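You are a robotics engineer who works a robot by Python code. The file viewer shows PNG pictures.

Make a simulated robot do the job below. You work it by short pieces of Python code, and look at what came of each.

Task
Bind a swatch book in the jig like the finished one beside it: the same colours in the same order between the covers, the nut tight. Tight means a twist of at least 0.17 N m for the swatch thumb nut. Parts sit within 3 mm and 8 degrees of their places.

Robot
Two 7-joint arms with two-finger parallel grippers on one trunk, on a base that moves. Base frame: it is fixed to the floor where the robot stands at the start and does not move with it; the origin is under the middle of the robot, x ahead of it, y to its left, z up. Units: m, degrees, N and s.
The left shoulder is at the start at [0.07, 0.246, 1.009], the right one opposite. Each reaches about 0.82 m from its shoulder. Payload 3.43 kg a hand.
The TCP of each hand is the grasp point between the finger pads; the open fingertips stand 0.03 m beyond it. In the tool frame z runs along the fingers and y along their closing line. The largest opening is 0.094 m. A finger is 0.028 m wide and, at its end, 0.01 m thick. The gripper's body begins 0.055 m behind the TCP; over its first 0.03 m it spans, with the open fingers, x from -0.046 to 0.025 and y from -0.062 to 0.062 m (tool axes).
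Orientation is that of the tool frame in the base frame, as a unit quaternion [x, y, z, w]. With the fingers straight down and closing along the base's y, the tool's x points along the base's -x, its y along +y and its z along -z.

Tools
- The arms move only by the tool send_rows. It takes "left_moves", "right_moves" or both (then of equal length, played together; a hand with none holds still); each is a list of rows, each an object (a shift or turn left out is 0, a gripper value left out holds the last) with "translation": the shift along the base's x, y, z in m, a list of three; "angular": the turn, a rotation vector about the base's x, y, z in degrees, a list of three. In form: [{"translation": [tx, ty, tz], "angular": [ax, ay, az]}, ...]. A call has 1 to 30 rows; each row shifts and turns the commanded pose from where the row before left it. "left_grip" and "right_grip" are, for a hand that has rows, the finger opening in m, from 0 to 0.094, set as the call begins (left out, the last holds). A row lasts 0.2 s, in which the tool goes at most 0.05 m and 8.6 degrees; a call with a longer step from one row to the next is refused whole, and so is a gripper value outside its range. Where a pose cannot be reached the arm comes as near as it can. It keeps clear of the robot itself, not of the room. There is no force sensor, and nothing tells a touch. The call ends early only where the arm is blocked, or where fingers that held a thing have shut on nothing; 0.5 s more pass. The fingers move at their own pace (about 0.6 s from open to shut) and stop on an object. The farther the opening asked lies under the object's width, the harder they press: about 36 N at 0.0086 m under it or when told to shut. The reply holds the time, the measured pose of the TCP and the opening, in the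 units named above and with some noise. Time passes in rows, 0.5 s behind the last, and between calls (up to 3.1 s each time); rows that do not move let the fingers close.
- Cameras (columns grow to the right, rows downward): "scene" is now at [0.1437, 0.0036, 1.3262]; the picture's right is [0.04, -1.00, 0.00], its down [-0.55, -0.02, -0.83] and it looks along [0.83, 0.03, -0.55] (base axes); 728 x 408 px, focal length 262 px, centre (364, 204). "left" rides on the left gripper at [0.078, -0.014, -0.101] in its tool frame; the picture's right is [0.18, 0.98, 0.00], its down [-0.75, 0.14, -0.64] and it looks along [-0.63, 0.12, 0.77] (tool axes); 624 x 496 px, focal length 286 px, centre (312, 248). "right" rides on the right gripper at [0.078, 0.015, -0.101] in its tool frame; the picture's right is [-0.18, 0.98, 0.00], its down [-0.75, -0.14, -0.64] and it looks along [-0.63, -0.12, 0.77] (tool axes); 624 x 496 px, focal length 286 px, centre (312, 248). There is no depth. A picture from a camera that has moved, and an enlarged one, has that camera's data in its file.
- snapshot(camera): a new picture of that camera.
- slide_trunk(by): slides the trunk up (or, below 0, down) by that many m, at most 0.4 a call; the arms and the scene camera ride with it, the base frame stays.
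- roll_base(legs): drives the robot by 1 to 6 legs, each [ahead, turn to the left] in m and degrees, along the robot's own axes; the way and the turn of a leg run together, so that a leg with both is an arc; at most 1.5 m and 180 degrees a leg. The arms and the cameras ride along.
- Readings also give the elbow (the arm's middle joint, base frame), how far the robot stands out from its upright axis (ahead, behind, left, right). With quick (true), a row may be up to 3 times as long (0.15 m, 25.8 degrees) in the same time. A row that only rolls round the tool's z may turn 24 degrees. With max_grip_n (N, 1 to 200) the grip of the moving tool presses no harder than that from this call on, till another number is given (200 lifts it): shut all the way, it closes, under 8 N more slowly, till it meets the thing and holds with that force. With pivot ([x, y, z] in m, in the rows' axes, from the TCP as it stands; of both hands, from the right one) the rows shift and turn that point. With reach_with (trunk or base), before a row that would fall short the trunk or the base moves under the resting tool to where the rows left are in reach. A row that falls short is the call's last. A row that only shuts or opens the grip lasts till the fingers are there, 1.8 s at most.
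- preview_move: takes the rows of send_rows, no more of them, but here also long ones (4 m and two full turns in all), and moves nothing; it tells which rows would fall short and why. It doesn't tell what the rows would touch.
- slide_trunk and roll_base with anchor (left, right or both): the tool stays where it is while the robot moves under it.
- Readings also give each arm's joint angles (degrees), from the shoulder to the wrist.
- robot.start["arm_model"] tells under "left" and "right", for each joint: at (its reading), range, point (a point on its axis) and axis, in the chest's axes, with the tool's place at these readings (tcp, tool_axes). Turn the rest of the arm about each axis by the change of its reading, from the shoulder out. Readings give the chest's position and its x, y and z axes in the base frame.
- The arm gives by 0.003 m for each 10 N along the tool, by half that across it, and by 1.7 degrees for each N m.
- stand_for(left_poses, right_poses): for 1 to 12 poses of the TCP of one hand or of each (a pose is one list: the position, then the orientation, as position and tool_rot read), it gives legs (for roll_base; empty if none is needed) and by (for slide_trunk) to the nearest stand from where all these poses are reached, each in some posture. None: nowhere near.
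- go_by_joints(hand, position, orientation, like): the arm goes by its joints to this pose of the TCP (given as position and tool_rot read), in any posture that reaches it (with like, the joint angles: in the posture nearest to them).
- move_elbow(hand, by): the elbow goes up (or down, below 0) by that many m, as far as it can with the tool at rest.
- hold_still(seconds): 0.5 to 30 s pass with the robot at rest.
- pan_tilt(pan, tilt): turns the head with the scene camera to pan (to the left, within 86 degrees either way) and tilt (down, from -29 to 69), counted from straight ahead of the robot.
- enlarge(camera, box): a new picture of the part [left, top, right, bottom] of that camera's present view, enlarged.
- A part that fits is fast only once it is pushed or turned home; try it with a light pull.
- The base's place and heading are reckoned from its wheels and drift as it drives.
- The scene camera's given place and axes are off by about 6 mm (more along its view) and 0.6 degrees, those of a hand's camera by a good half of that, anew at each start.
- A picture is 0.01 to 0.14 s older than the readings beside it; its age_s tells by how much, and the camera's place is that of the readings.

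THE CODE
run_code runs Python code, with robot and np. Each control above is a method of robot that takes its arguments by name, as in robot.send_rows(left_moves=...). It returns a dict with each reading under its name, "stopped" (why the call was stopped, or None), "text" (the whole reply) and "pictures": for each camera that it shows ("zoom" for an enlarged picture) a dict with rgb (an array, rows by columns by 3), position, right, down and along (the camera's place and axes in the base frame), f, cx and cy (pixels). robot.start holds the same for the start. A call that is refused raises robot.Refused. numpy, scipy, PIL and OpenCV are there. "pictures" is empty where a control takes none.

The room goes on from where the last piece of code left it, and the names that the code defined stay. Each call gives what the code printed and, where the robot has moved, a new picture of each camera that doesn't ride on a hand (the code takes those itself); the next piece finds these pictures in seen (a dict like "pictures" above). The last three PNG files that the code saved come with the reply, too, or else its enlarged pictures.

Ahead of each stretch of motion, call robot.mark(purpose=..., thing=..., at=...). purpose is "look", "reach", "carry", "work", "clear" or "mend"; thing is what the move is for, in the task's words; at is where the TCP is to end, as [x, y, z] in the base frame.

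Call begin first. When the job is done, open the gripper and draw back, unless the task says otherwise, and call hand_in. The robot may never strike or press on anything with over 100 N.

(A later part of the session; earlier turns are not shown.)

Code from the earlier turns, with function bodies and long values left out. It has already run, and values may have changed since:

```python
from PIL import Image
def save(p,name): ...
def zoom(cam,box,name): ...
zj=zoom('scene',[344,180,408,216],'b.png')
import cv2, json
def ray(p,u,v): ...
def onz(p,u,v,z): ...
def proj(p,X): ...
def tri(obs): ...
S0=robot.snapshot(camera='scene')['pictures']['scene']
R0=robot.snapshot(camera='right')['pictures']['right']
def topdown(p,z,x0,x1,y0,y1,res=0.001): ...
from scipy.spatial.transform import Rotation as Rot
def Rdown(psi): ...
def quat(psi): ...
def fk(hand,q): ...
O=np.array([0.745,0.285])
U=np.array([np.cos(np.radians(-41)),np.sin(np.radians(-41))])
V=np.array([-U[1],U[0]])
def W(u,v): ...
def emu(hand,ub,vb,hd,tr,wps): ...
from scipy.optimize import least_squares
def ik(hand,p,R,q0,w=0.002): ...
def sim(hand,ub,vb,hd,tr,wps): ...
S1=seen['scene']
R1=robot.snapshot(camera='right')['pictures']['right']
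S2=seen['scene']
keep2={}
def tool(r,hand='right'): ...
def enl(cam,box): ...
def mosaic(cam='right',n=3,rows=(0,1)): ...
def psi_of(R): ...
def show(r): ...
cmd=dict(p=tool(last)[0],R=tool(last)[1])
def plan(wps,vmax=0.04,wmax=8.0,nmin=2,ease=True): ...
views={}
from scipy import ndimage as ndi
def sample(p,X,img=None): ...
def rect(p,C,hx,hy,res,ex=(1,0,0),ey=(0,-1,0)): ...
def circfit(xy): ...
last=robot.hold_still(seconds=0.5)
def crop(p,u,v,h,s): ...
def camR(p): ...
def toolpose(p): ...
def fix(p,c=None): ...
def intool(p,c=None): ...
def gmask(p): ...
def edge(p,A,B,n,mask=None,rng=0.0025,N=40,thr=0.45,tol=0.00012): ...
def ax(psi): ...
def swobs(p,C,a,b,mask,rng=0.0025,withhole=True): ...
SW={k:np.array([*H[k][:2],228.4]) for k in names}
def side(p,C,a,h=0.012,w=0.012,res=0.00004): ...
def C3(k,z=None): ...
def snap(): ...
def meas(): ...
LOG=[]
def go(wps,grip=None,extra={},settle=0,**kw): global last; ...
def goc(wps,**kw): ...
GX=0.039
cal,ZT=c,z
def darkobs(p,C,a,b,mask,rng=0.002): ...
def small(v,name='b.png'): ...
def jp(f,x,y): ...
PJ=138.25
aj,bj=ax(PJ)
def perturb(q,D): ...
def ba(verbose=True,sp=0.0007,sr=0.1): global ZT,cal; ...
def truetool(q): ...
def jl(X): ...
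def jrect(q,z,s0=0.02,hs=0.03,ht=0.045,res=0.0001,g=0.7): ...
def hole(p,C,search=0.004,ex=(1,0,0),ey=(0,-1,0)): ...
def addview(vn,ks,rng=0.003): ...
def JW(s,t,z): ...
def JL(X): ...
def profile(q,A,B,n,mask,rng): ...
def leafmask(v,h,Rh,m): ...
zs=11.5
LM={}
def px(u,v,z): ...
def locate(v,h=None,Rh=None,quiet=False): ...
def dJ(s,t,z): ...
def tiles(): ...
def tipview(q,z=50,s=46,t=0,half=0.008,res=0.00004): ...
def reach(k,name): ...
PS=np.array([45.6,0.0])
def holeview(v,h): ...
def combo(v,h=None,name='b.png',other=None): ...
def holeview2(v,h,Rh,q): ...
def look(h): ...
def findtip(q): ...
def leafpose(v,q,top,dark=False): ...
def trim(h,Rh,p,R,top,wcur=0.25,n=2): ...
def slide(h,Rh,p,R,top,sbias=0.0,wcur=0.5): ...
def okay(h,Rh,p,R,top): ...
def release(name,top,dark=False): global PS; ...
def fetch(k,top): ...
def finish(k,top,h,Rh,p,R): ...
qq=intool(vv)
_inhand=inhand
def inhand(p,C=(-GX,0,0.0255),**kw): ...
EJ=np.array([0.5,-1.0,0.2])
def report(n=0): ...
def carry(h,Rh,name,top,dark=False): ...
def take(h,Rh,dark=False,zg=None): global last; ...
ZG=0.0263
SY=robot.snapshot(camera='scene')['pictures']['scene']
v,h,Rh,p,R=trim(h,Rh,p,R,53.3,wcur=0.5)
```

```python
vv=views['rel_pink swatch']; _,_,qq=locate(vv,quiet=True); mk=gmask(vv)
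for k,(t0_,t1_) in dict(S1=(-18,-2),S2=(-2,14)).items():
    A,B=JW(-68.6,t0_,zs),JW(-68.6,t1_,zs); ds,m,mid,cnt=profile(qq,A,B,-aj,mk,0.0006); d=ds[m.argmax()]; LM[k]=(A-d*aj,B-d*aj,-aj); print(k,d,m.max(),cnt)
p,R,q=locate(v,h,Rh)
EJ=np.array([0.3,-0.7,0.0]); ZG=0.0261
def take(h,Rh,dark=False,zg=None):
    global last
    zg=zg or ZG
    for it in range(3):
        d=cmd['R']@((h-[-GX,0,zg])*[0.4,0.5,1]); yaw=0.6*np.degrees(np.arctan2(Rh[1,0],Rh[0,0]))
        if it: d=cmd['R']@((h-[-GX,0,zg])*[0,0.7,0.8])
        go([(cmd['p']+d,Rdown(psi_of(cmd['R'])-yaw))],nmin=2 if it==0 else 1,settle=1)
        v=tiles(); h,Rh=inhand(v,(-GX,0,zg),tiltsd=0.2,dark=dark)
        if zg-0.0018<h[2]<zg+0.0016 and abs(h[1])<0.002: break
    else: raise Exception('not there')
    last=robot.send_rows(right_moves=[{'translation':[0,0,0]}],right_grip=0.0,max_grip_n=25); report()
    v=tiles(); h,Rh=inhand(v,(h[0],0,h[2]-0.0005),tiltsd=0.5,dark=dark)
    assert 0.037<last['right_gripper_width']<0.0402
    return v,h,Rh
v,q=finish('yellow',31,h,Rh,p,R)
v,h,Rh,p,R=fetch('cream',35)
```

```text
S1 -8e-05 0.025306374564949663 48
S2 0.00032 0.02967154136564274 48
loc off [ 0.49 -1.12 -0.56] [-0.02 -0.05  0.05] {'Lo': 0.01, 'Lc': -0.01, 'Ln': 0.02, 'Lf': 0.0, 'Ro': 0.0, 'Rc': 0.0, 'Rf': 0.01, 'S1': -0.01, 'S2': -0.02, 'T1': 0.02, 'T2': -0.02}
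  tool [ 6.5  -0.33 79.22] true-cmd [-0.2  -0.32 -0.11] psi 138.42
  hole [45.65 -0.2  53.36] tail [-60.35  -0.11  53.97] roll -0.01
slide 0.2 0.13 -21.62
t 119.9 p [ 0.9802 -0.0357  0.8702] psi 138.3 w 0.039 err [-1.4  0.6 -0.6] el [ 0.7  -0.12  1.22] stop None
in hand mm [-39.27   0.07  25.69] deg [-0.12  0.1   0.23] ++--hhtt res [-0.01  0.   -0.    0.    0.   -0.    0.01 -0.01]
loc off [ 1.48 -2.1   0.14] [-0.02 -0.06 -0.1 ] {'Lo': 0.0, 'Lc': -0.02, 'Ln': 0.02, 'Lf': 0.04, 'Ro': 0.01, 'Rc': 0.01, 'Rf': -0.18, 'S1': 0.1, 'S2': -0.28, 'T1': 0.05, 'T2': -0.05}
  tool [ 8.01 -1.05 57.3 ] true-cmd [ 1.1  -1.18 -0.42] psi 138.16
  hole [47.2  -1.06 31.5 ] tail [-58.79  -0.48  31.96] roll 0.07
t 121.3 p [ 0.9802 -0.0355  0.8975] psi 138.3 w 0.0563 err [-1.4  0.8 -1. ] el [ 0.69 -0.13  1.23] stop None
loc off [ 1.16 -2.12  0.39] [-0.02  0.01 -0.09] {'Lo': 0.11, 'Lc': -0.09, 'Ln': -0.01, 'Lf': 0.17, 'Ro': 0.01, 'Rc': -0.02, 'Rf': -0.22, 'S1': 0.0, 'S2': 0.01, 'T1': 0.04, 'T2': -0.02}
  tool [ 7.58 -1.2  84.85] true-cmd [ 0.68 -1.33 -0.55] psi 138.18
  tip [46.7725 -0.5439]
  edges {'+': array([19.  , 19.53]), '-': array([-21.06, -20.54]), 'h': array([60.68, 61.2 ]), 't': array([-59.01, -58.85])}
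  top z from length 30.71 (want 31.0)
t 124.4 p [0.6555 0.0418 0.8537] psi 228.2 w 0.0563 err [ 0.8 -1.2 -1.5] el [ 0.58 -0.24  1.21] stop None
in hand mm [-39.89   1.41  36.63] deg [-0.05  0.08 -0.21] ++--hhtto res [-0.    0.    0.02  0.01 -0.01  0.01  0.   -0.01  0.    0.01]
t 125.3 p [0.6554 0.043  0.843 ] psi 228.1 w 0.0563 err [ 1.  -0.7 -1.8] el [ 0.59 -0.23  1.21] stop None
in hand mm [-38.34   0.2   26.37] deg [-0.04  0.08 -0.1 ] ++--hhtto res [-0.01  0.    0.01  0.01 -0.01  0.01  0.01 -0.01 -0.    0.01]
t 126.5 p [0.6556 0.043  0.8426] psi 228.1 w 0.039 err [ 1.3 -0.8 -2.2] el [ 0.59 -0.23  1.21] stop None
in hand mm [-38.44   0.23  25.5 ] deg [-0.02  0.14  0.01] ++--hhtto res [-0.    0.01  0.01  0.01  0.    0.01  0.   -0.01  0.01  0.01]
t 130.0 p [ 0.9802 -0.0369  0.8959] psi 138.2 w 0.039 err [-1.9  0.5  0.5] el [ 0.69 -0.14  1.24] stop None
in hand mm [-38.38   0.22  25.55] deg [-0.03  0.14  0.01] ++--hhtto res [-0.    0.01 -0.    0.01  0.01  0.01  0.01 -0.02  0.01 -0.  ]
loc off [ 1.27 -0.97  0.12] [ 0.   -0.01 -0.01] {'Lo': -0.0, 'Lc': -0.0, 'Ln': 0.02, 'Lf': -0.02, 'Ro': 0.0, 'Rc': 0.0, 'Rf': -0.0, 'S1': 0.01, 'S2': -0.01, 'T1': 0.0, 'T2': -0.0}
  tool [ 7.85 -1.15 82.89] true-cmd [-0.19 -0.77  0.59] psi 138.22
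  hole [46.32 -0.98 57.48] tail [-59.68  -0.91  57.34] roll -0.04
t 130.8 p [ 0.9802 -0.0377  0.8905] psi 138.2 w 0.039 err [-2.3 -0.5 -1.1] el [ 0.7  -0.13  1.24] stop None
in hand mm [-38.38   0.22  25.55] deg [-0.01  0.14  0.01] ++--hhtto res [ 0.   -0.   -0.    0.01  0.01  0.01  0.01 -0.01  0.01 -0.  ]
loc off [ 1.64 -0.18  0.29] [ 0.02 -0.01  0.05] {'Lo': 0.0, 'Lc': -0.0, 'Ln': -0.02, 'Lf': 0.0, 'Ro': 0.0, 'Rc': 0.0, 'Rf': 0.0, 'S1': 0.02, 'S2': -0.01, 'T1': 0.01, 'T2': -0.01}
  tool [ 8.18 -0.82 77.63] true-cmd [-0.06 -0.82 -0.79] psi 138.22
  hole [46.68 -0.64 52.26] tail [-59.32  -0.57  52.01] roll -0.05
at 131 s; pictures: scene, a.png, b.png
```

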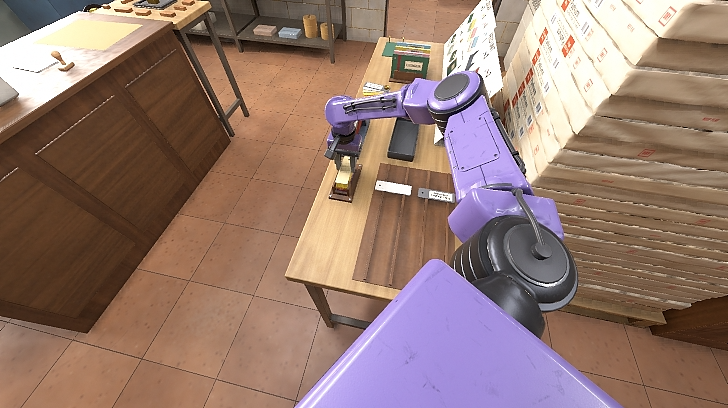

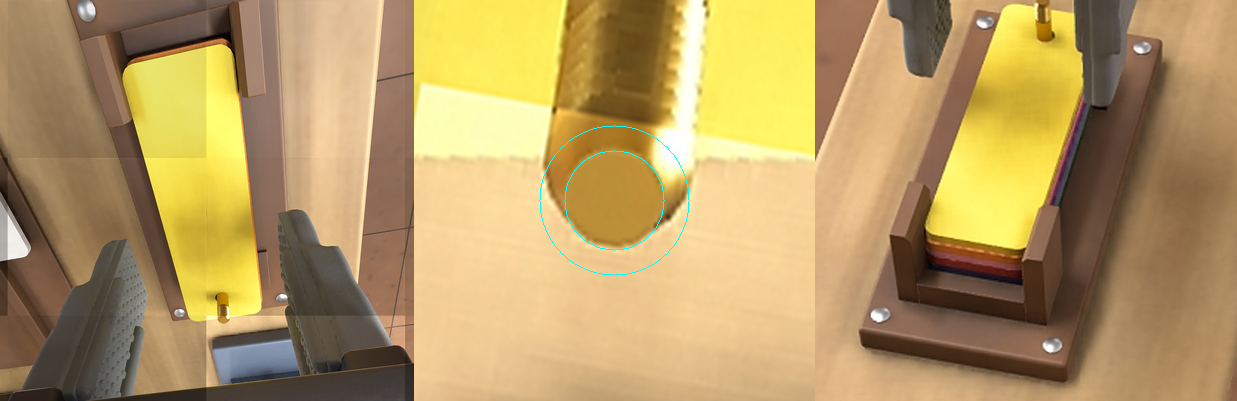

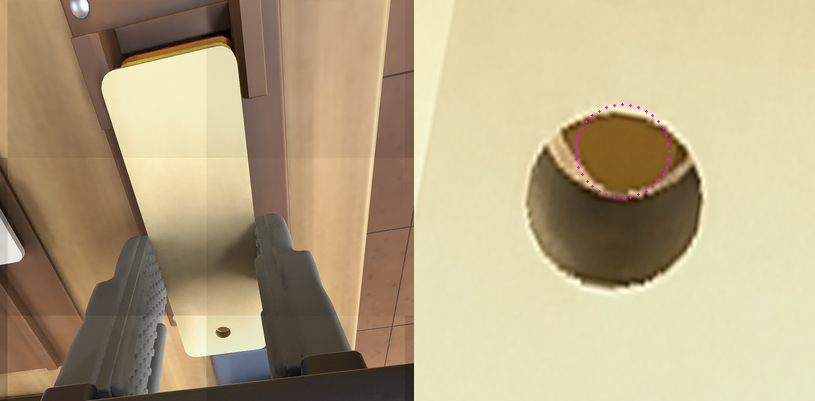

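```python
PS=PS+[-0.4,0.3]
v,q=finish('cream',35,h,Rh,p,R)
v,h,Rh,p,R=fetch('white',39)
```

```text
slide -0.49 0.33 -16.85
t 132.1 p [ 0.9826 -0.036   0.8736] psi 138.2 w 0.039 err [ 0.2  0.7 -1.1] el [ 0.7  -0.13  1.22] stop None
in hand mm [-38.38   0.21  25.54] deg [-0.07  0.17  0.02] ++--hhtt res [-0.01  0.01 -0.    0.    0.   -0.    0.   -0.  ]
loc off [-0.25 -2.02 -0.09] [-0.02 -0.02 -0.17] {'Lo': -0.0, 'Lc': -0.0, 'Ln': 0.02, 'Lf': 0.04, 'Ro': 0.0, 'Rc': 0.0, 'Rf': -0.15, 'S1': 0.14, 'S2': -0.24, 'T1': 0.05, 'T2': -0.04}
  tool [ 8.62 -0.9  60.41] true-cmd [ 0.87 -1.24 -1.15] psi 138.05
  hole [47.15 -0.82 35.09] tail [-58.85  -0.41  34.8 ] roll 0.08
t 133.9 p [ 0.9812 -0.0363  0.8969] psi 138.2 w 0.056 err [-1.2  0.4 -1.6] el [ 0.7  -0.13  1.24] stop None
loc off [ 0.47 -1.11 -0.71] [ 0.06 -0.06 -0.04] {'Lo': -0.02, 'Lc': -0.0, 'Ln': -0.0, 'Lf': 0.07, 'Ro': 0.01, 'Rc': 0.02, 'Rf': -0.3, 'S1': 0.01, 'S2': 0.01, 'T1': 0.01, 'T2': -0.03}
  tool [ 7.69 -0.59 83.11] true-cmd [-0.07 -0.93 -2.29] psi 138.19
  tip [46.4743 -0.3956]
  edges {'+': array([19.47, 19.54]), '-': array([-20.48, -20.39]), 'h': array([60.64, 60.66]), 't': array([-59.02, -58.98])}
  top z from length 34.45 (want 35.0)
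t 137.0 p [ 0.8715 -0.1484  0.8554] psi 228.0 w 0.056 err [1.6 0.  0.1] el [ 0.6  -0.23  1.22] stop None
in hand mm [-38.95   0.19  37.6 ] deg [ 0.09  0.03 -0.38] ++--hhtto res [ 0.    0.    0.04  0.01  0.01 -0.    0.   -0.01  0.01  0.01]
t 137.8 p [ 0.8697 -0.1484  0.8435] psi 228.0 w 0.056 err [-0.2 -0.  -0.3] el [ 0.6  -0.23  1.22] stop None
in hand mm [-38.75  -0.63  26.86] deg [ 0.14  0.05 -0.26] ++--hhtto res [ 0.01  0.    0.05  0.    0.01 -0.01  0.   -0.01  0.    0.02]
t 139.2 p [ 0.8707 -0.1481  0.8449] psi 228.4 w 0.0392 err [0.9 0.2 1.2] el [ 0.6  -0.23  1.22] stop None
in hand mm [-39.03   0.26  26.15] deg [ 0.13  0.15 -0.02] ++--hhtto res [ 0.01 -0.    0.06  0.01 -0.    0.01  0.   -0.01  0.01  0.02]
t 142.7 p [ 0.9814 -0.0343  0.8941] psi 138.3 w 0.0392 err [-0.1  2.4 -1.9] el [ 0.69 -0.13  1.23] stop None
in hand mm [-39.02   0.26  26.16] deg [ 0.15  0.1  -0.03] ++--hhtto res [-0.    0.01  0.03  0.02  0.01  0.03  0.   -0.02  0.03  0.02]
loc off [-0.02 -2.68  0.23] [0.02 0.01 0.01] {'Lo': -0.0, 'Lc': -0.01, 'Ln': -0.01, 'Lf': -0.01, 'Ro': 0.01, 'Rc': 0.01, 'Rf': -0.0, 'S1': 0.02, 'S2': -0.0, 'T1': -0.01, 'T2': -0.0}
  tool [ 7.22 -0.54 81.25] true-cmd [ 0.07 -0.28 -1.71] psi 138.33
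  hole [46.14 -0.12 54.95] tail [-59.85  -0.31  55.5 ] roll 0.10
t 143.5 p [ 0.9797 -0.0362  0.8926] psi 138.4 w 0.0392 err [-2.   0.7 -0.9] el [ 0.7  -0.13  1.23] stop None
in hand mm [-39.01   0.26  26.15] deg [ 0.15  0.1  -0.02] ++--hhtto res [ 0.    0.01  0.04  0.02  0.01  0.03  0.   -0.02  0.03  0.02]
loc off [ 1.51 -1.21 -0.68] [-0.   -0.04 -0.01] {'Lo': -0.01, 'Lc': 0.01, 'Ln': -0.0, 'Lf': 0.04, 'Ro': -0.0, 'Rc': -0.0, 'Rf': -0.01, 'S1': 0.0, 'S2': -0.02, 'T1': 0.01, 'T2': -0.01}
  tool [ 7.39 -1.01 78.86] true-cmd [ 0.02 -0.72 -1.59] psi 138.42
  hole [46.28 -0.51 52.54] tail [-59.71  -0.87  53.19] roll 0.12
at 144 s; pictures: scene, a.png, b.png
```

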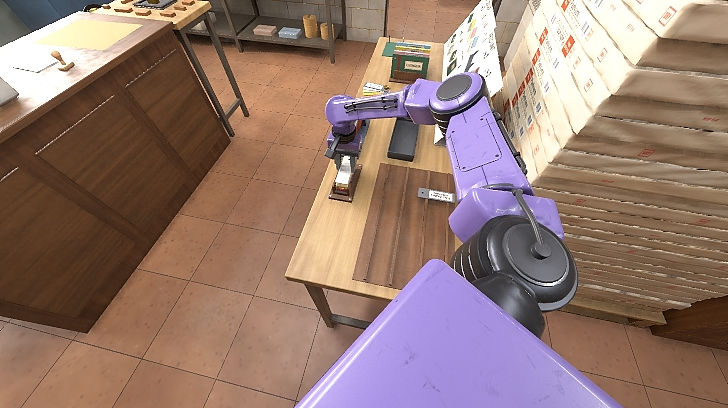

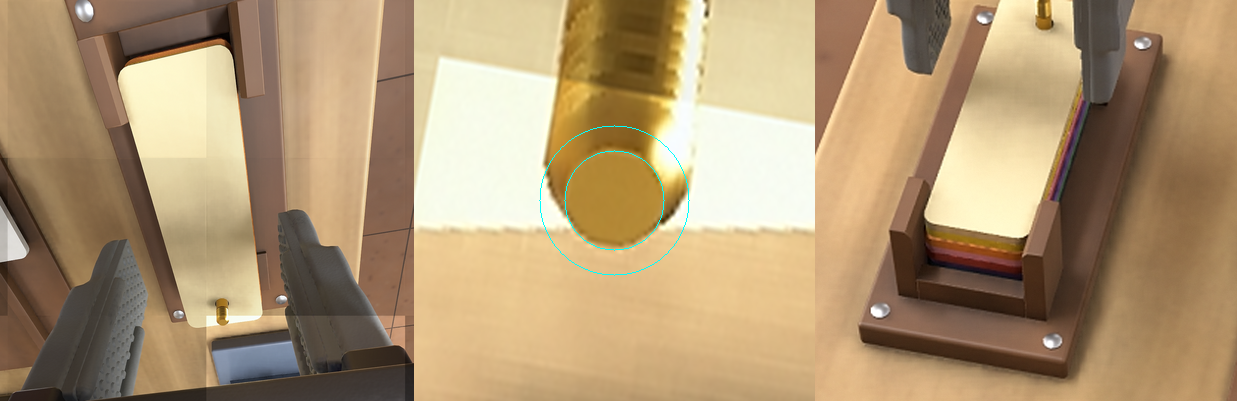

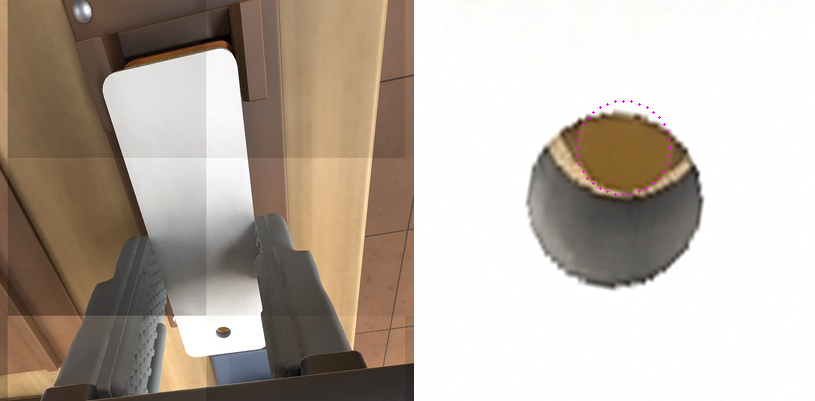

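```python
EJ=np.array([0.3,-0.8,-1.0]); PS=PS+[-0.2,0.3]
v,q=finish('white',39,h,Rh,p,R)
try:
    v,h,Rh=reach('grey','front cover')
except AssertionError as e: print(e)
v=views['pre_grey']; small(v)
```

```text
slide -0.15 0.45 -13.03
t 144.9 p [ 0.98   -0.0353  0.8796] psi 138.4 w 0.0392 err [-1.9  1.1 -0.9] el [ 0.7  -0.13  1.23] stop None
in hand mm [-39.02   0.27  26.14] deg [ 0.1   0.1  -0.04] ++--hhtto res [ 0.01  0.    0.04  0.01  0.    0.02  0.01 -0.02  0.02  0.02]
loc off [ 0.7  -2.19  0.16] [ 0.05 -0.04 -0.03] {'Lo': -0.02, 'Lc': -0.0, 'Ln': -0.0, 'Lf': 0.03, 'Ro': 0.02, 'Rc': 0.02, 'Rf': -0.29, 'S1': 0.02, 'S2': 0.0, 'T1': 0.01, 'T2': -0.03}
  tool [ 7.01 -1.34 66.68] true-cmd [-0.21 -1.51 -0.73] psi 138.38
  hole [45.93 -0.86 40.41] tail [-60.06  -1.18  40.95] roll 0.16
t 146.1 p [ 0.9802 -0.0358  0.8978] psi 138.4 w 0.056 err [-1.7  0.6 -0.7] el [ 0.7  -0.13  1.24] stop None
loc off [ 0.73 -1.46  0.45] [ 0.01  0.01 -0.07] {'Lo': 0.09, 'Lc': -0.1, 'Ln': -0.02, 'Lf': 0.14, 'Ro': 0.01, 'Rc': -0.01, 'Rf': -0.23, 'S1': 0.01, 'S2': 0.02, 'T1': 0.02, 'T2': -0.02}
  tool [ 6.98 -1.2  85.1 ] true-cmd [-0.24 -1.37 -0.3 ] psi 138.31
  tip [46.7058 -0.5251]
  edges {'+': array([19.23, 20.14]), '-': array([-20.87, -19.85]), 'h': array([59.98, 60.06]), 't': array([-60.1, -59.8])}
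  top z from length 38.84 (want 39.0)
t 149.3 p [ 0.7708 -0.2559  0.855 ] psi 228.1 w 0.056 err [-2.5  0.2 -0.3] el [ 0.46 -0.27  1.19] stop None
in hand mm [-39.87  -2.78  39.15] deg [-0.01 -0.09 -0.12] ++--hhtto res [-0.   -0.02  0.03 -0.01 -0.    0.    0.12 -0.1   0.    0.02]
at 149 s; pictures: scene, a.png, b.png
```

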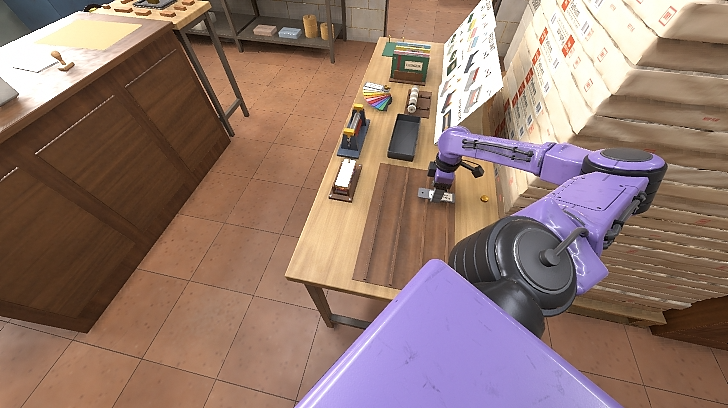

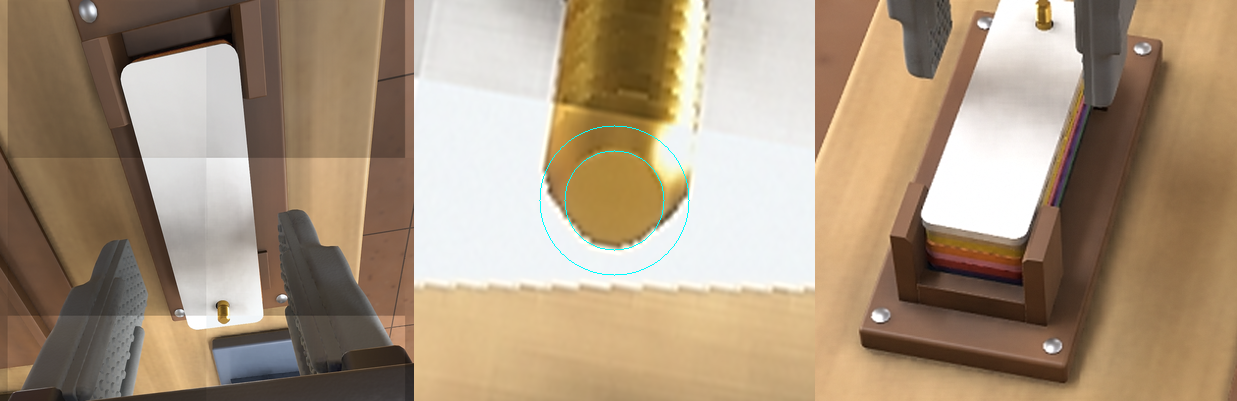

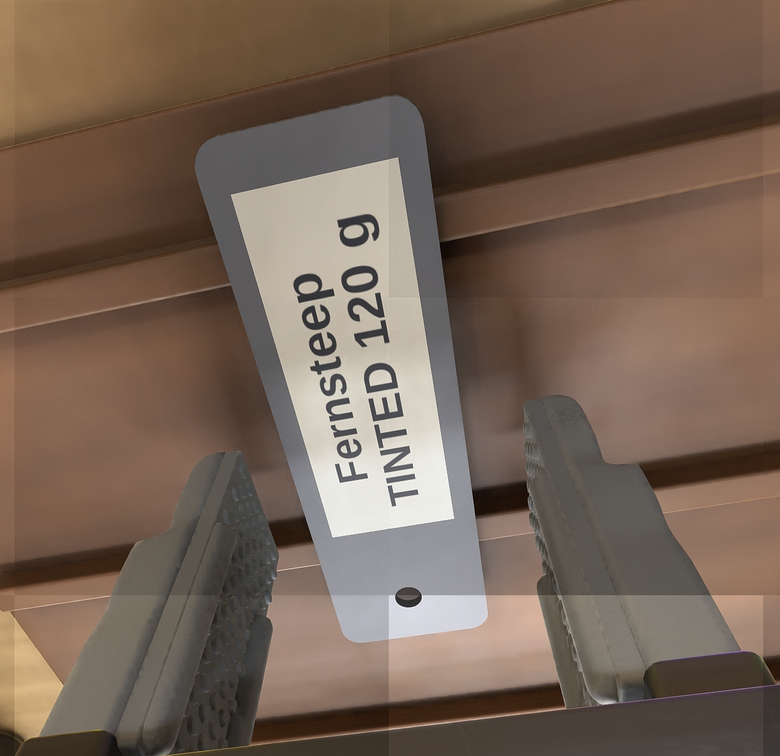

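```python
zn=enl('scene',[440,165,560,233]); SG=seen['scene']
v,h,Rh=take(h*[1,1.5,1],Rh,zg=0.0265)
v,h,Rh,p,R=carry(h,Rh,'front cover',42)
v,h,Rh,p,R=trim(h,Rh,p,R,52.3,wcur=0.5)
save(zn,'c.png')
```

```text
t 150.2 p [ 0.7731 -0.2587  0.8439] psi 228.1 w 0.056 err [-2.1 -1.5  1.3] el [ 0.48 -0.27  1.2 ] stop None
in hand mm [-39.98   0.85  26.93] deg [-0.06 -0.04 -0.18] ++--hhtto res [-0.01 -0.01  0.01 -0.   -0.01  0.01  0.03 -0.03  0.    0.02]
t 151.6 p [ 0.7738 -0.2577  0.8423] psi 228.2 w 0.0391 err [-1.4 -0.5 -0.2] el [ 0.48 -0.26  1.2 ] stop None
in hand mm [-40.3    0.36  25.89] deg [-0.14 -0.03 -0.17] ++--hhtto res [ 0.   -0.    0.01  0.    0.    0.01  0.03 -0.03  0.01  0.01]
t 155.1 p [ 0.9799 -0.0372  0.8967] psi 138.4 w 0.0391 err [-0.8 -1.1 -0.1] el [ 0.7  -0.13  1.23] stop None
in hand mm [-40.31   0.35  25.93] deg [-0.2  -0.08 -0.18] ++--hhtto res [-0.01  0.02  0.01  0.02  0.01  0.03  0.01 -0.02  0.03  0.01]
loc off [ 1.57 -0.29 -0.37] [ 0.01  0.02 -0.02] {'Lo': -0.02, 'Lc': 0.0, 'Ln': 0.03, 'Lf': -0.05, 'Ro': 0.01, 'Rc': 0.01, 'Rf': -0.0, 'S1': 0.02, 'S2': -0.01, 'T1': 0.0, 'T2': 0.01}
  tool [ 7.55 -0.93 83.21] true-cmd [ 1.44 -0.54 -0.48] psi 138.37
  hole [47.71 -0.58 57.05] tail [-58.28  -1.14  57.49] roll 0.01
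t 156.0 p [ 0.9801 -0.036   0.8914] psi 138.0 w 0.0391 err [-0.5 -0.3 -0.9] el [ 0.69 -0.13  1.23] stop None
in hand mm [-40.3    0.35  25.9 ] deg [-0.27 -0.04 -0.17] ++--hhtto res [-0.    0.    0.01  0.    0.    0.01  0.01 -0.01  0.01  0.01]
loc off [ 0.41 -1.06  0.04] [-0.   -0.05 -0.06] {'Lo': 0.0, 'Lc': -0.0, 'Ln': 0.02, 'Lf': 0.04, 'Ro': 0.0, 'Rc': 0.0, 'Rf': -0.02, 'S1': -0.0, 'S2': -0.03, 'T1': 0.0, 'T2': -0.01}
  tool [ 6.63 -1.2  78.39] true-cmd [ 0.96 -1.1  -0.8 ] psi 137.97
  hole [46.96 -1.07 52.53] tail [-59.04  -0.86  52.36] roll 0.20
at 156 s; pictures: scene, b.png, c.png
```

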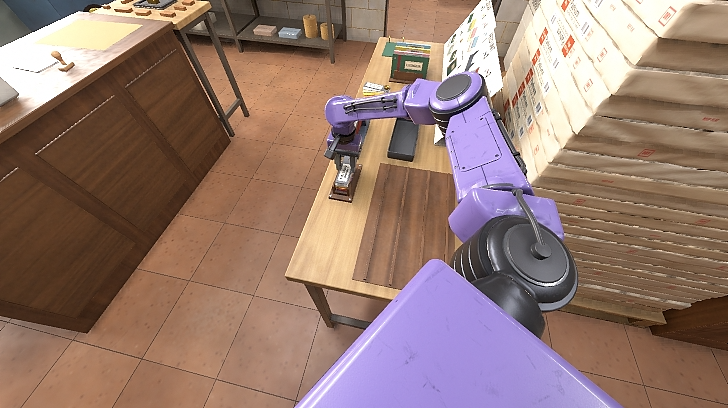

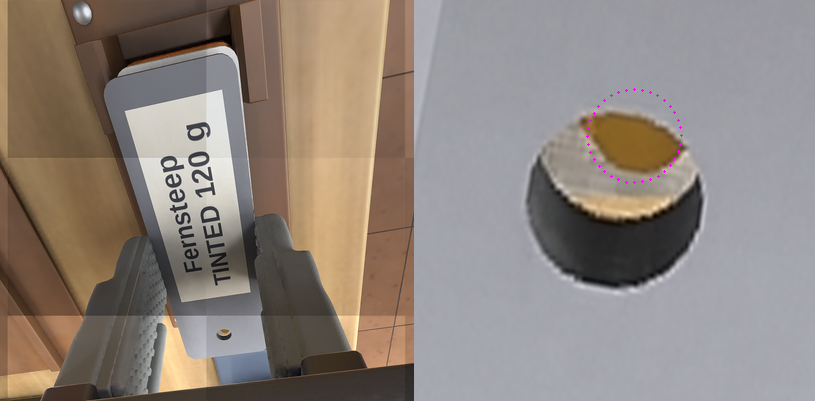

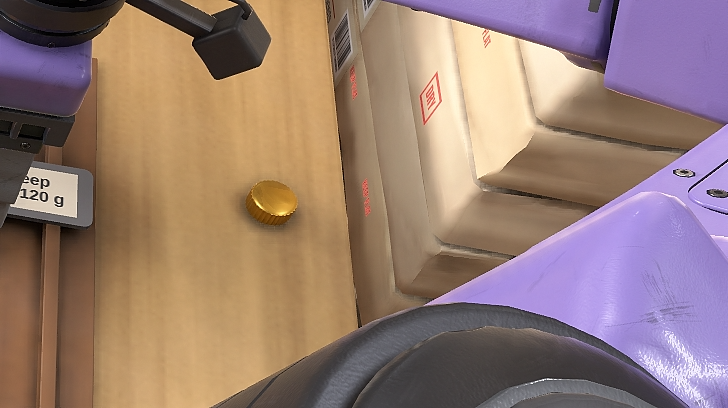

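```python
EJ=np.array([0.6,-1.1,-0.8]); PS=np.array([46.3,-0.3])
v,h,Rh,p,R=slide(h,Rh,p,R,43.3)
assert okay(h,Rh,p,R,42)
v,q=release('front cover',42)
```

```text
slide -0.48 0.78 -9.24
t 157.5 p [ 0.98   -0.0345  0.881 ] psi 138.0 w 0.0391 err [-0.7  0.2 -2. ] el [ 0.7  -0.13  1.23] stop None
in hand mm [-40.3    0.35  25.87] deg [-0.19 -0.01 -0.15] ++--hhtto res [-0.01 -0.   -0.02 -0.01 -0.   -0.01  0.02 -0.01 -0.01 -0.01]
loc off [ 0.4  -0.77 -0.12] [ 0.02  0.01 -0.03] {'Lo': -0.01, 'Lc': -0.01, 'Ln': 0.01, 'Lf': 0.01, 'Ro': 0.01, 'Rc': 0.01, 'Rf': -0.26, 'S1': -0.0, 'S2': 0.04, 'T1': 0.03, 'T2': -0.02}
  tool [ 5.33  0.04 67.76] true-cmd [ 0.14 -0.63 -2.2 ] psi 138.01
  hole [45.67  0.18 41.95] tail [-60.33   0.35  41.79] roll 0.11
t 158.7 p [ 0.9796 -0.0331  0.8977] psi 138.0 w 0.056 err [-1.1  1.6 -0.8] el [ 0.69 -0.13  1.24] stop None
loc off [ 0.73 -2.09 -1.1 ] [ 0.01 -0.02 -0.06] {'Lo': -0.01, 'Lc': 0.0, 'Ln': 0.0, 'Lf': 0.06, 'Ro': 0.01, 'Rc': -0.0, 'Rf': -0.26, 'S1': -0.02, 'S2': 0.03, 'T1': 0.02, 'T2': -0.02}
  tool [ 5.22  0.05 83.47] true-cmd [ 0.03 -0.62 -1.93] psi 137.94
  tip [46.2205 -0.3439]
  edges {'+': array([20.15, 20.42]), '-': array([-19.68, -19.46]), 'h': array([59.23, 59.28]), 't': array([-60.22, -60.12])}
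  top z from length 41.21 (want 42.0)
at 159 s; pictures: scene, b.png, a.png
```

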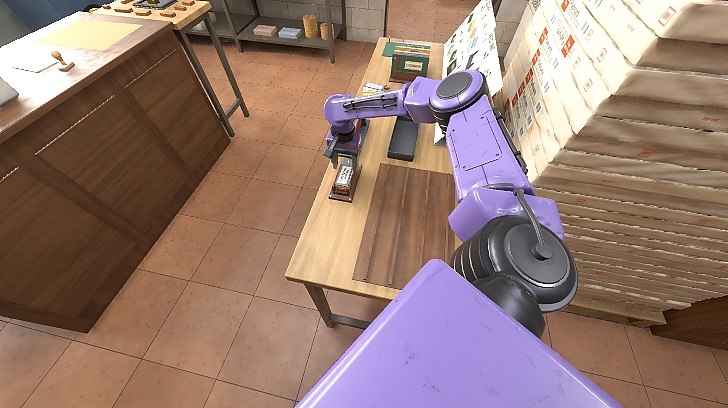

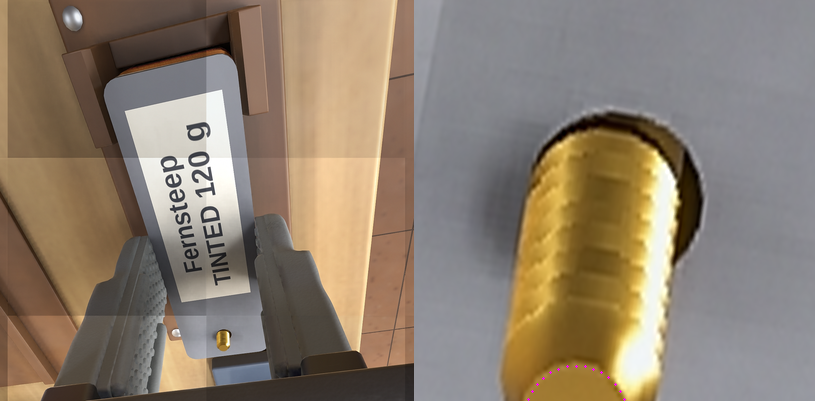

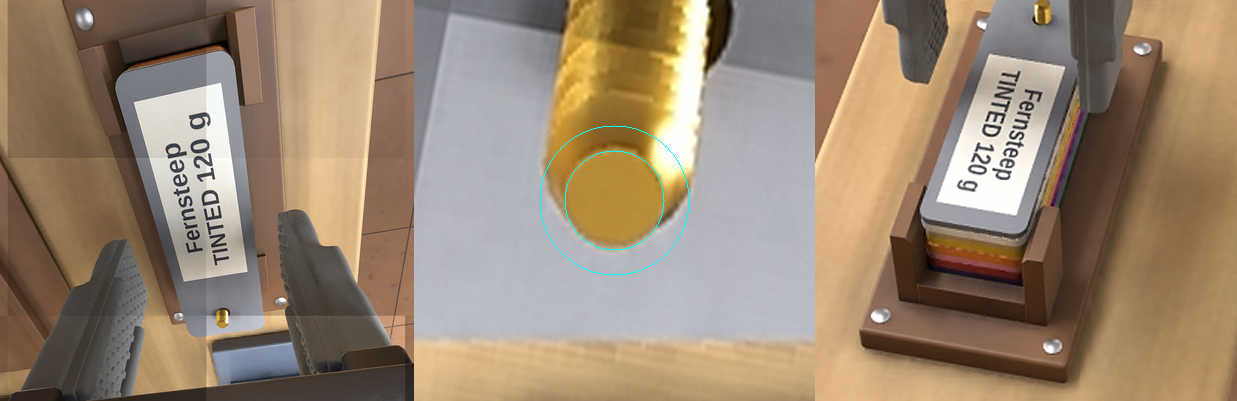

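```python
def uvz(X): d=X[:2]-O; return np.round([d@U,d@V,X[2]],3)
def onu(p,a,b,u0):
    o,d=ray(p,a,b); t=(u0-(o[:2]-O)@U)/(d[:2]@U); return o+t*d
print('cam',uvz(S1['position']))
for a,b in [(334,5),(336,30),(339,60),(341,90),(343,125),(344,160),(347,200),(349,240)]: print((a,b),uvz(onu(S1,a,b,0.33)),uvz(onu(S1,a,b,0.5)))
print('pallet',uvz(onz(S1,350,263,0)),uvz(onz(S1,440,258,0)))
print('nut S1',uvz(onz(S1,315.5,169.5,0.807)),'edge',uvz(onz(S1,329,170,0.80)))
print('R0',[uvz(onu(R0,a,b,0.33)) for a,b in [(243,147),(232,175),(222,195)]])
k=keep2['nut']
for n in ('grey','yellow','purple'):
    try:
        c,r,e=hole(k,C3(n),0.012); print(n,(c-C3(n))*1000,r,e)
    except Exception as ex: print(ex)
a,b=ax(SW['grey'][2]); ctail=C3('grey',ZT-0.001)+0.106*a
print('tail',ctail,onz(zn,93,198,ZT-0.001)); print('nut',onz(zn,273.5,197.5,0.811),onz(zn,249,197.5,0.811),onz(zn,298,197.5,0.811))
Image.fromarray(cv2.resize(S1['rgb'][0:290,270:420].astype(np.uint8),None,fx=2.5,fy=2.5,interpolation=cv2.INTER_CUBIC)).save('a.png'); save(R1,'b.png')
print(uvz(R1['position']))
```

```text
cam [-0.262 -0.676  1.514]
(334, 5) [ 0.33  -0.66   1.326] [ 0.5   -0.656  1.271]
(336, 30) [ 0.33  -0.66   1.283] [ 0.5   -0.656  1.217]
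(339, 60) [ 0.33  -0.662  1.224] [ 0.5   -0.658  1.141]
(341, 90) [ 0.33  -0.661  1.153] [ 0.5   -0.657  1.05 ]
(343, 125) [ 0.33  -0.659  1.05 ] [ 0.5   -0.654  0.917]
(344, 160) [ 0.33  -0.654  0.916] [ 0.5   -0.647  0.744]
(347, 200) [ 0.33  -0.652  0.7  ] [ 0.5   -0.645  0.466]
(349, 240) [ 0.33  -0.644  0.367] [ 0.5   -0.634  0.038]
pallet [ 0.363 -0.634  0.   ] [ 0.357 -1.189  0.   ]
nut S1 [ 0.397 -0.545  0.807] edge [ 0.397 -0.593  0.8  ]
R0 [array([ 0.33 , -0.651,  0.354]), array([ 0.33 , -0.646,  0.528]), array([ 0.33 , -0.646,  0.626])]
grey [-1.2053  8.5683  0.    ] 0.0034482360662916006 0.05192445279793311
yellow [-0.9978  8.7792  0.    ] 0.003344577716060067 0.04960208568832052
purple [-0.887   8.5039  0.    ] 0.003438939872103856 0.043222654623718826
tail [ 0.7288 -0.3061  0.8161] [ 0.7276 -0.2983  0.8161]
nut [ 0.6803 -0.3895  0.811 ] [ 0.6871 -0.3777  0.811 ] [ 0.6736 -0.4014  0.811 ]
[-0.032 -0.637  1.391]
at 159 s; pictures: a.png, b.png
```

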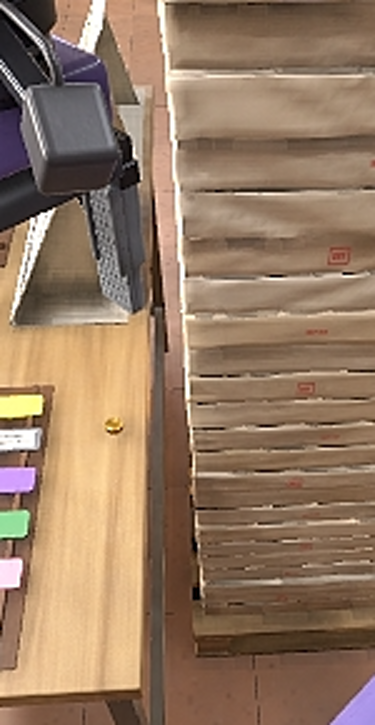

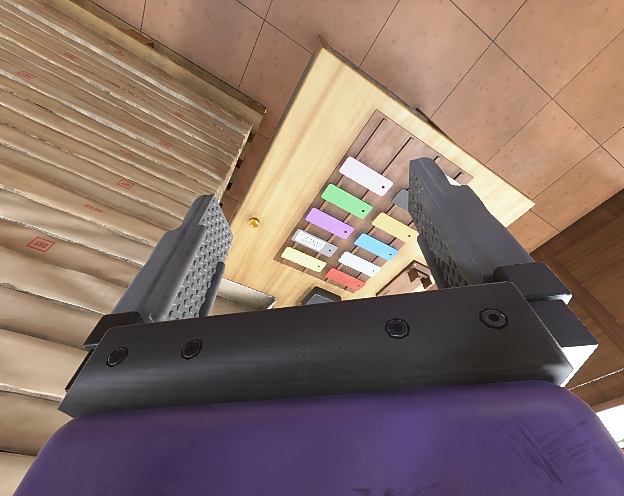

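```python
Sc=S2
print('press top',tri([(S0,399,160),(Sc,348,128)]),'screw ref',tri([(keep2['jig'],493,49),(zj,610,141)]))
NUT=np.array([0.6815,-0.3975,0.8335]); p0=cmd['p'].copy(); ps0=psi_of(cmd['R'])
robot.mark(purpose='reach',thing='swatch thumb nut',at=NUT.tolist())
def wp(f,z,g,*e): return (np.r_[(p0+f*(NUT-p0))[:2],z],Rdown(ps0+g*(318.5-ps0)),*e)
go([wp(0.06,0.912,0.06),wp(0.45,0.92,0.5),wp(0.9,0.895,1),wp(0.995,0.872,1,1.3),wp(1,0.856,1,1)],grip=0.046,settle=1)
print(last['right_joint angles'],uvz(np.array(last['right_elbow'])))
views['n0']=v=tiles(); small(v)
zz=enl('right',[260,120,364,203]); save(zz,'a.png')
```

```text
press top (array([ 1.119 , -0.1039,  0.897 ]), [array([ 1.5, -1.3]), array([-1.2,  1.9])]) screw ref (array([ 1.0156, -0.0965,  0.8058]), [array([-7.5, 11.5]), array([12.8, -9.5])])
t 164.3 p [ 0.6816 -0.3981  0.8553] psi 318.1 w 0.046 err [ 0.1 -0.6 -0.7] el [ 0.4  -0.25  1.15] stop None
[116.2, 124.8, 52.9, 80.6, -76.8, -87.2, -135.0] [ 0.089 -0.636  1.148]
at 165 s; pictures: scene, b.png, a.png
```

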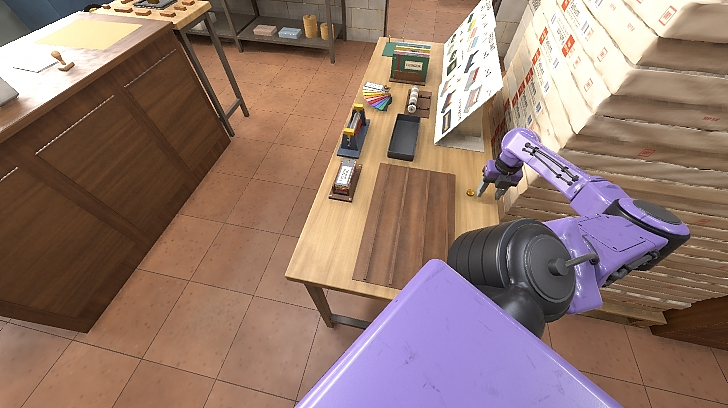

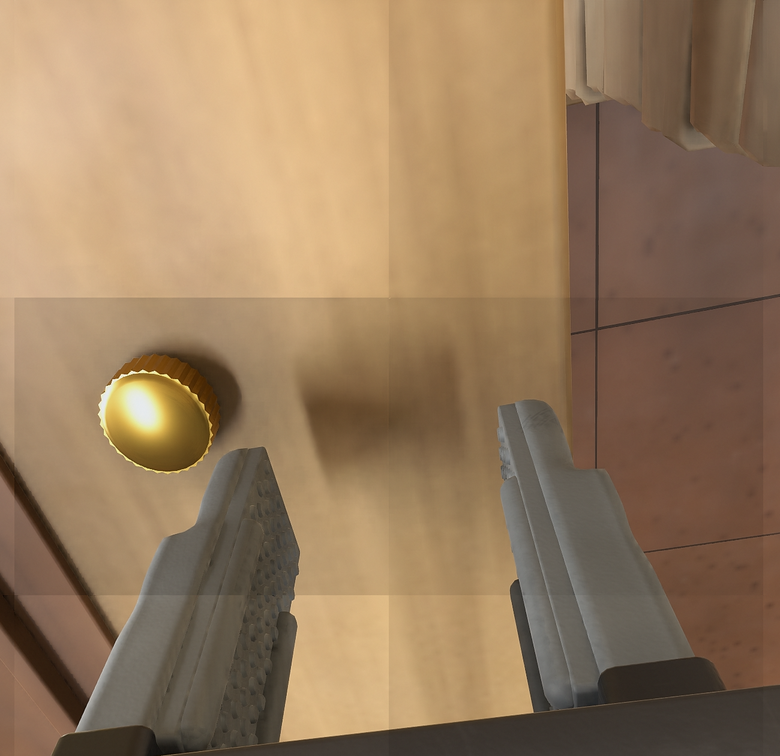

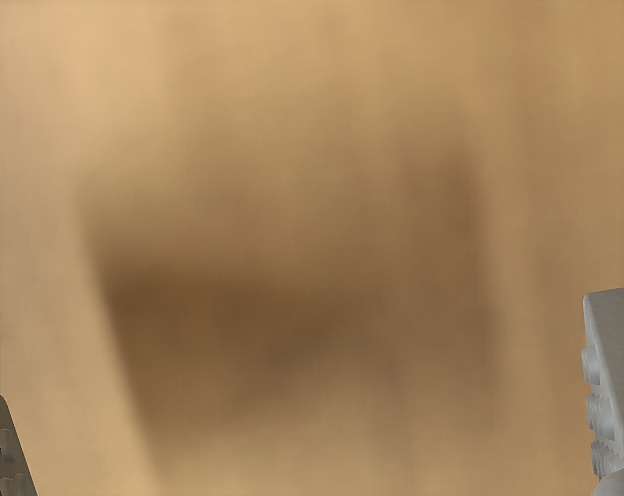

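```python
za=enl('right',[164,130,268,213])
last=robot.hold_still(seconds=0.5)
zb=enl('right',[164,130,268,213]); print(np.abs(za['rgb'].astype(float)-zb['rgb']).mean())
q=fix(zb); N0=zb
c=onz(fix(v),600+157/0.6,421/0.6,0.811); print(c,uvz(c))
dv=c-q['position']; dv[2]=0; dv/=np.linalg.norm(dv); ex=np.array([-dv[1],dv[0],0])
im,_=rect(q,c,0.02,0.025,0.00006,ex,dv); Image.fromarray(im).save('a.png')
print('cam',q['position'],np.linalg.norm((c-q['position'])[:2]))
```

```text
39.69409657602702
[ 0.7281 -0.3718  0.811 ] [ 0.418 -0.507  0.811]
cam [ 0.728  -0.4596  0.9541] 0.08781418397383282
at 165 s; pictures: scene, a.png
```

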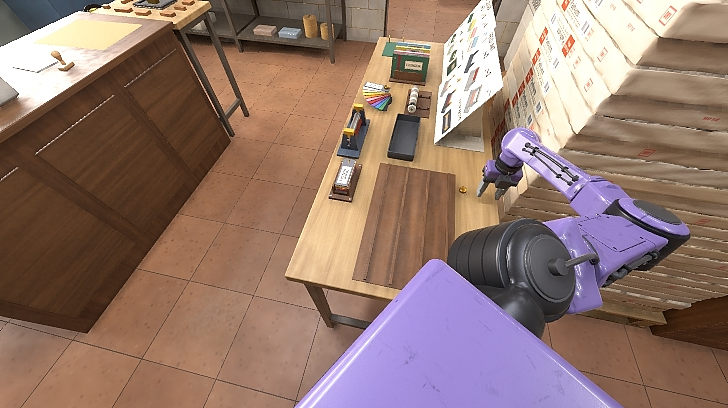

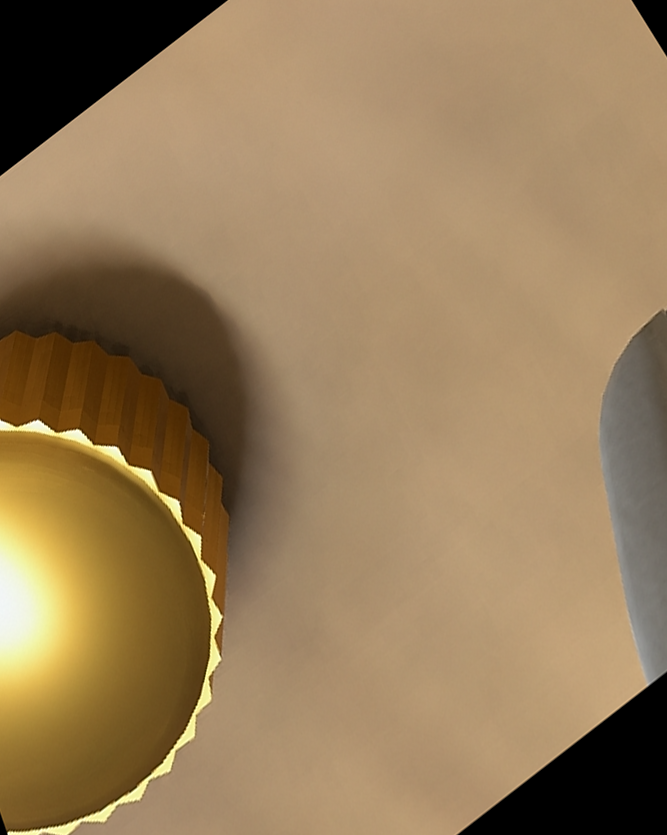

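```python
prev=enl('right',[100,110,260,237])
for i in range(6):
    last=robot.hold_still(seconds=0.5); cur=enl('right',[100,110,260,237]); d=np.abs(ndi.gaussian_filter(prev['rgb'].astype(float)-cur['rgb'],(2,2,0))); print(last['time_s'],d.mean(),d.max()); prev=cur
    if d.max()<25: break
save(cur,'a.png'); save(enl('scene',[420,160,520,216]),'b.png')
```

```text
165.5 4.511908099732022 23.81526025078358
at 166 s; pictures: scene, a.png, b.png
```

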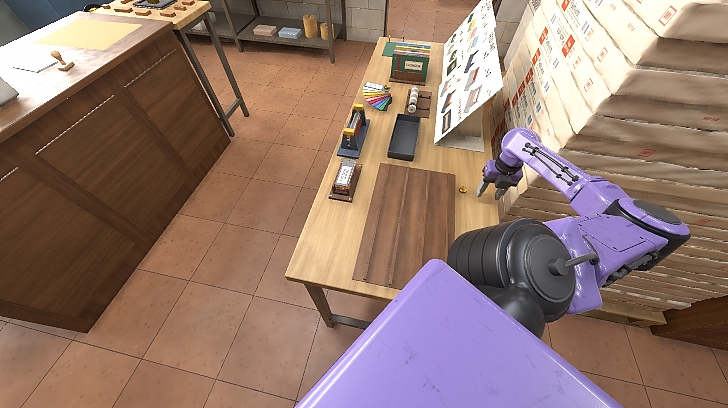

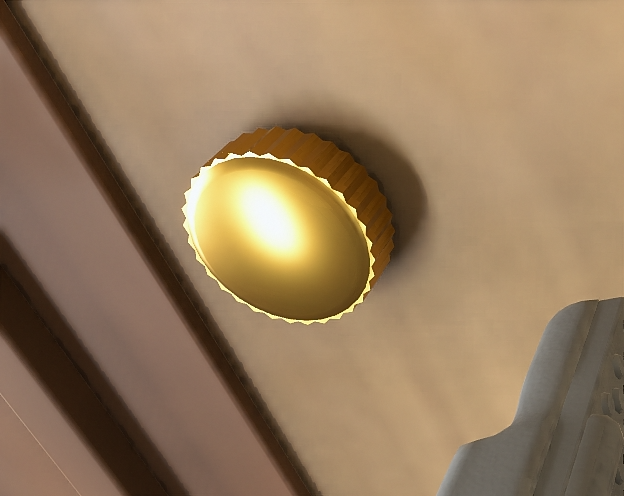

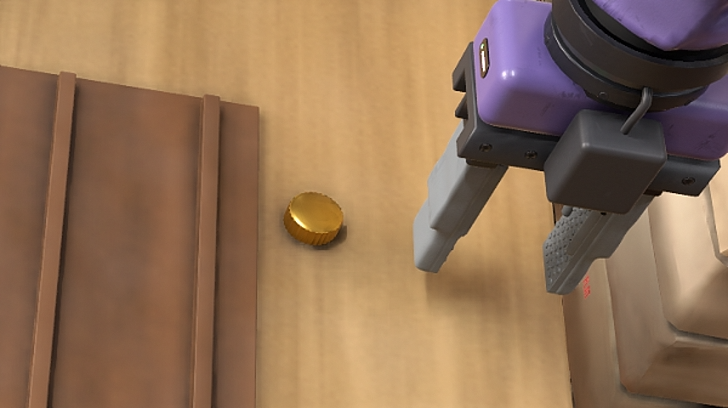

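```python
q=fix(cur); ZTAB=0.8011
c=onz(q,279,238,ZTAB+0.0095); an,bn=ax(318.3)
ims=[]
for z in (0,0.004,0.0095):
    im,_=rect(q,np.r_[c[:2],ZTAB+z]-0.008*bn,0.024,0.02,0.0001,bn,-an); im=np.ascontiguousarray(im); cv2.circle(im,(320,200),130,(0,255,255),1); ims.append(im)
Image.fromarray(np.hstack(ims)).save('a.png'); print(c,uvz(c))
vv=views['pre_green']; qq=intool(vv); im=side(qq,np.array([0.0,0,0]),np.array([0,1,0])); 
```

```text
[ 0.748  -0.3593  0.8106] [ 0.425 -0.484  0.811]
at 166 s; pictures: a.png
```

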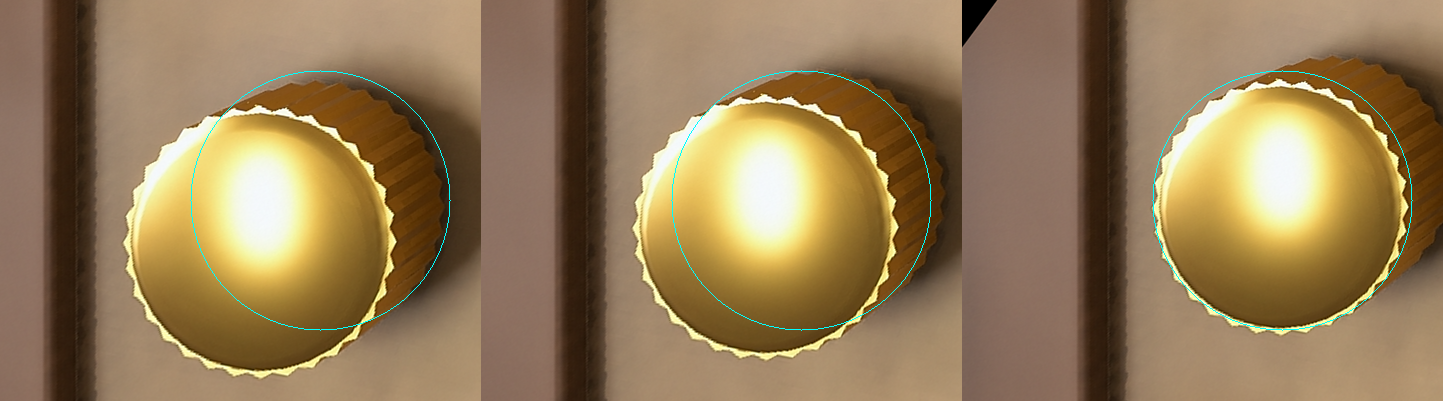

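```python
NUT=np.r_[(c-0.0006*an)[:2],0.8335]
robot.mark(purpose='reach',thing='swatch thumb nut',at=NUT.tolist())
p0=cmd['p'].copy()
go([(np.r_[(p0+0.9*(NUT-p0))[:2],0.860],Rdown(288)),(np.r_[NUT[:2],0.858],Rdown(240)),(np.r_[NUT[:2],0.849],Rdown(231),1.5)],grip=0.042,settle=1)
def nutview(name='a.png'):
    z=enl('right',[258,150,366,236]); z['read']={k:v for k,v in last.items() if k!='pictures'}; return z
def nutfit(z,C,w=0.003,quiet=False):
    q=intool(z); C=np.array(C,float); ex,ey=np.array([1.,0,0]),np.array([0,1.,0])
    for ww in (w,0.0012):
        th=np.radians(np.arange(0,360,1.0)); rs=np.arange(0.0125+ww,0.0125-ww,-0.00002)
        dirs=np.cos(th)[:,None]*ex+np.sin(th)[:,None]*ey
        g=sample(q,C+dirs[:,None,:]*rs[None,:,None]); gr=np.linalg.norm(ndi.gaussian_filter1d(g,4,axis=1,order=1),axis=2); e=[]
        for row in gr:
            i0=np.argmax(row>0.55*row.max())
            while i0+1<len(row) and row[i0+1]>row[i0]: i0+=1
            e.append(rs[i0])
        e=np.array(e); xy=np.c_[e*np.cos(th),e*np.sin(th)]
        s=least_squares(lambda v:(np.linalg.norm(xy-v[:2],axis=1)-v[2])*1000,[0,0,0.0125],loss='cauchy',f_scale=0.4,x_scale=0.001); C=C+np.r_[s.x[:2],0]
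    r=np.clip(s.fun,-0.5,0.5); F=np.array([(r*np.exp(-1j*n*th)).mean() for n in range(20,40)]); n=np.abs(F).argmax()
    if not quiet: print('nut',np.round(C*1000,2),'r %.2f'%(s.x[2]*1000),'med %.2f'%np.median(np.abs(s.fun)),'teeth',n+20,'amp %.3f'%abs(F[n]),'phase %.2f'%(-np.degrees(np.angle(F[n]))/(n+20)))
    return C,s.x[2]
def nutimg(z,C):
    im,_=rect(intool(z),C,0.02,0.02,0.0001,(0,1,0),(-1,0,0)); im=np.ascontiguousarray(im); cv2.circle(im,(200,200),128,(0,255,255),1); return im
z=nutview(); p,R=meas(); C,rn=nutfit(z,[0,0,p[2]-ZTAB-0.0093]); 
Image.fromarray(np.hstack([nutimg(z,C),cv2.resize(z['rgb'].astype(np.uint8),(504,401))])).save('a.png')
```

```text
t 168.5 p [ 0.7474 -0.3596  0.8493] psi 230.9 w 0.0419 err [-0.1 -0.7  0.3] el [ 0.46 -0.26  1.18] stop None
nut [ 0.88  0.32 38.9 ] r 12.58 med 0.14 teeth 32 amp 0.110 phase 2.16
at 169 s; pictures: scene, a.png
```

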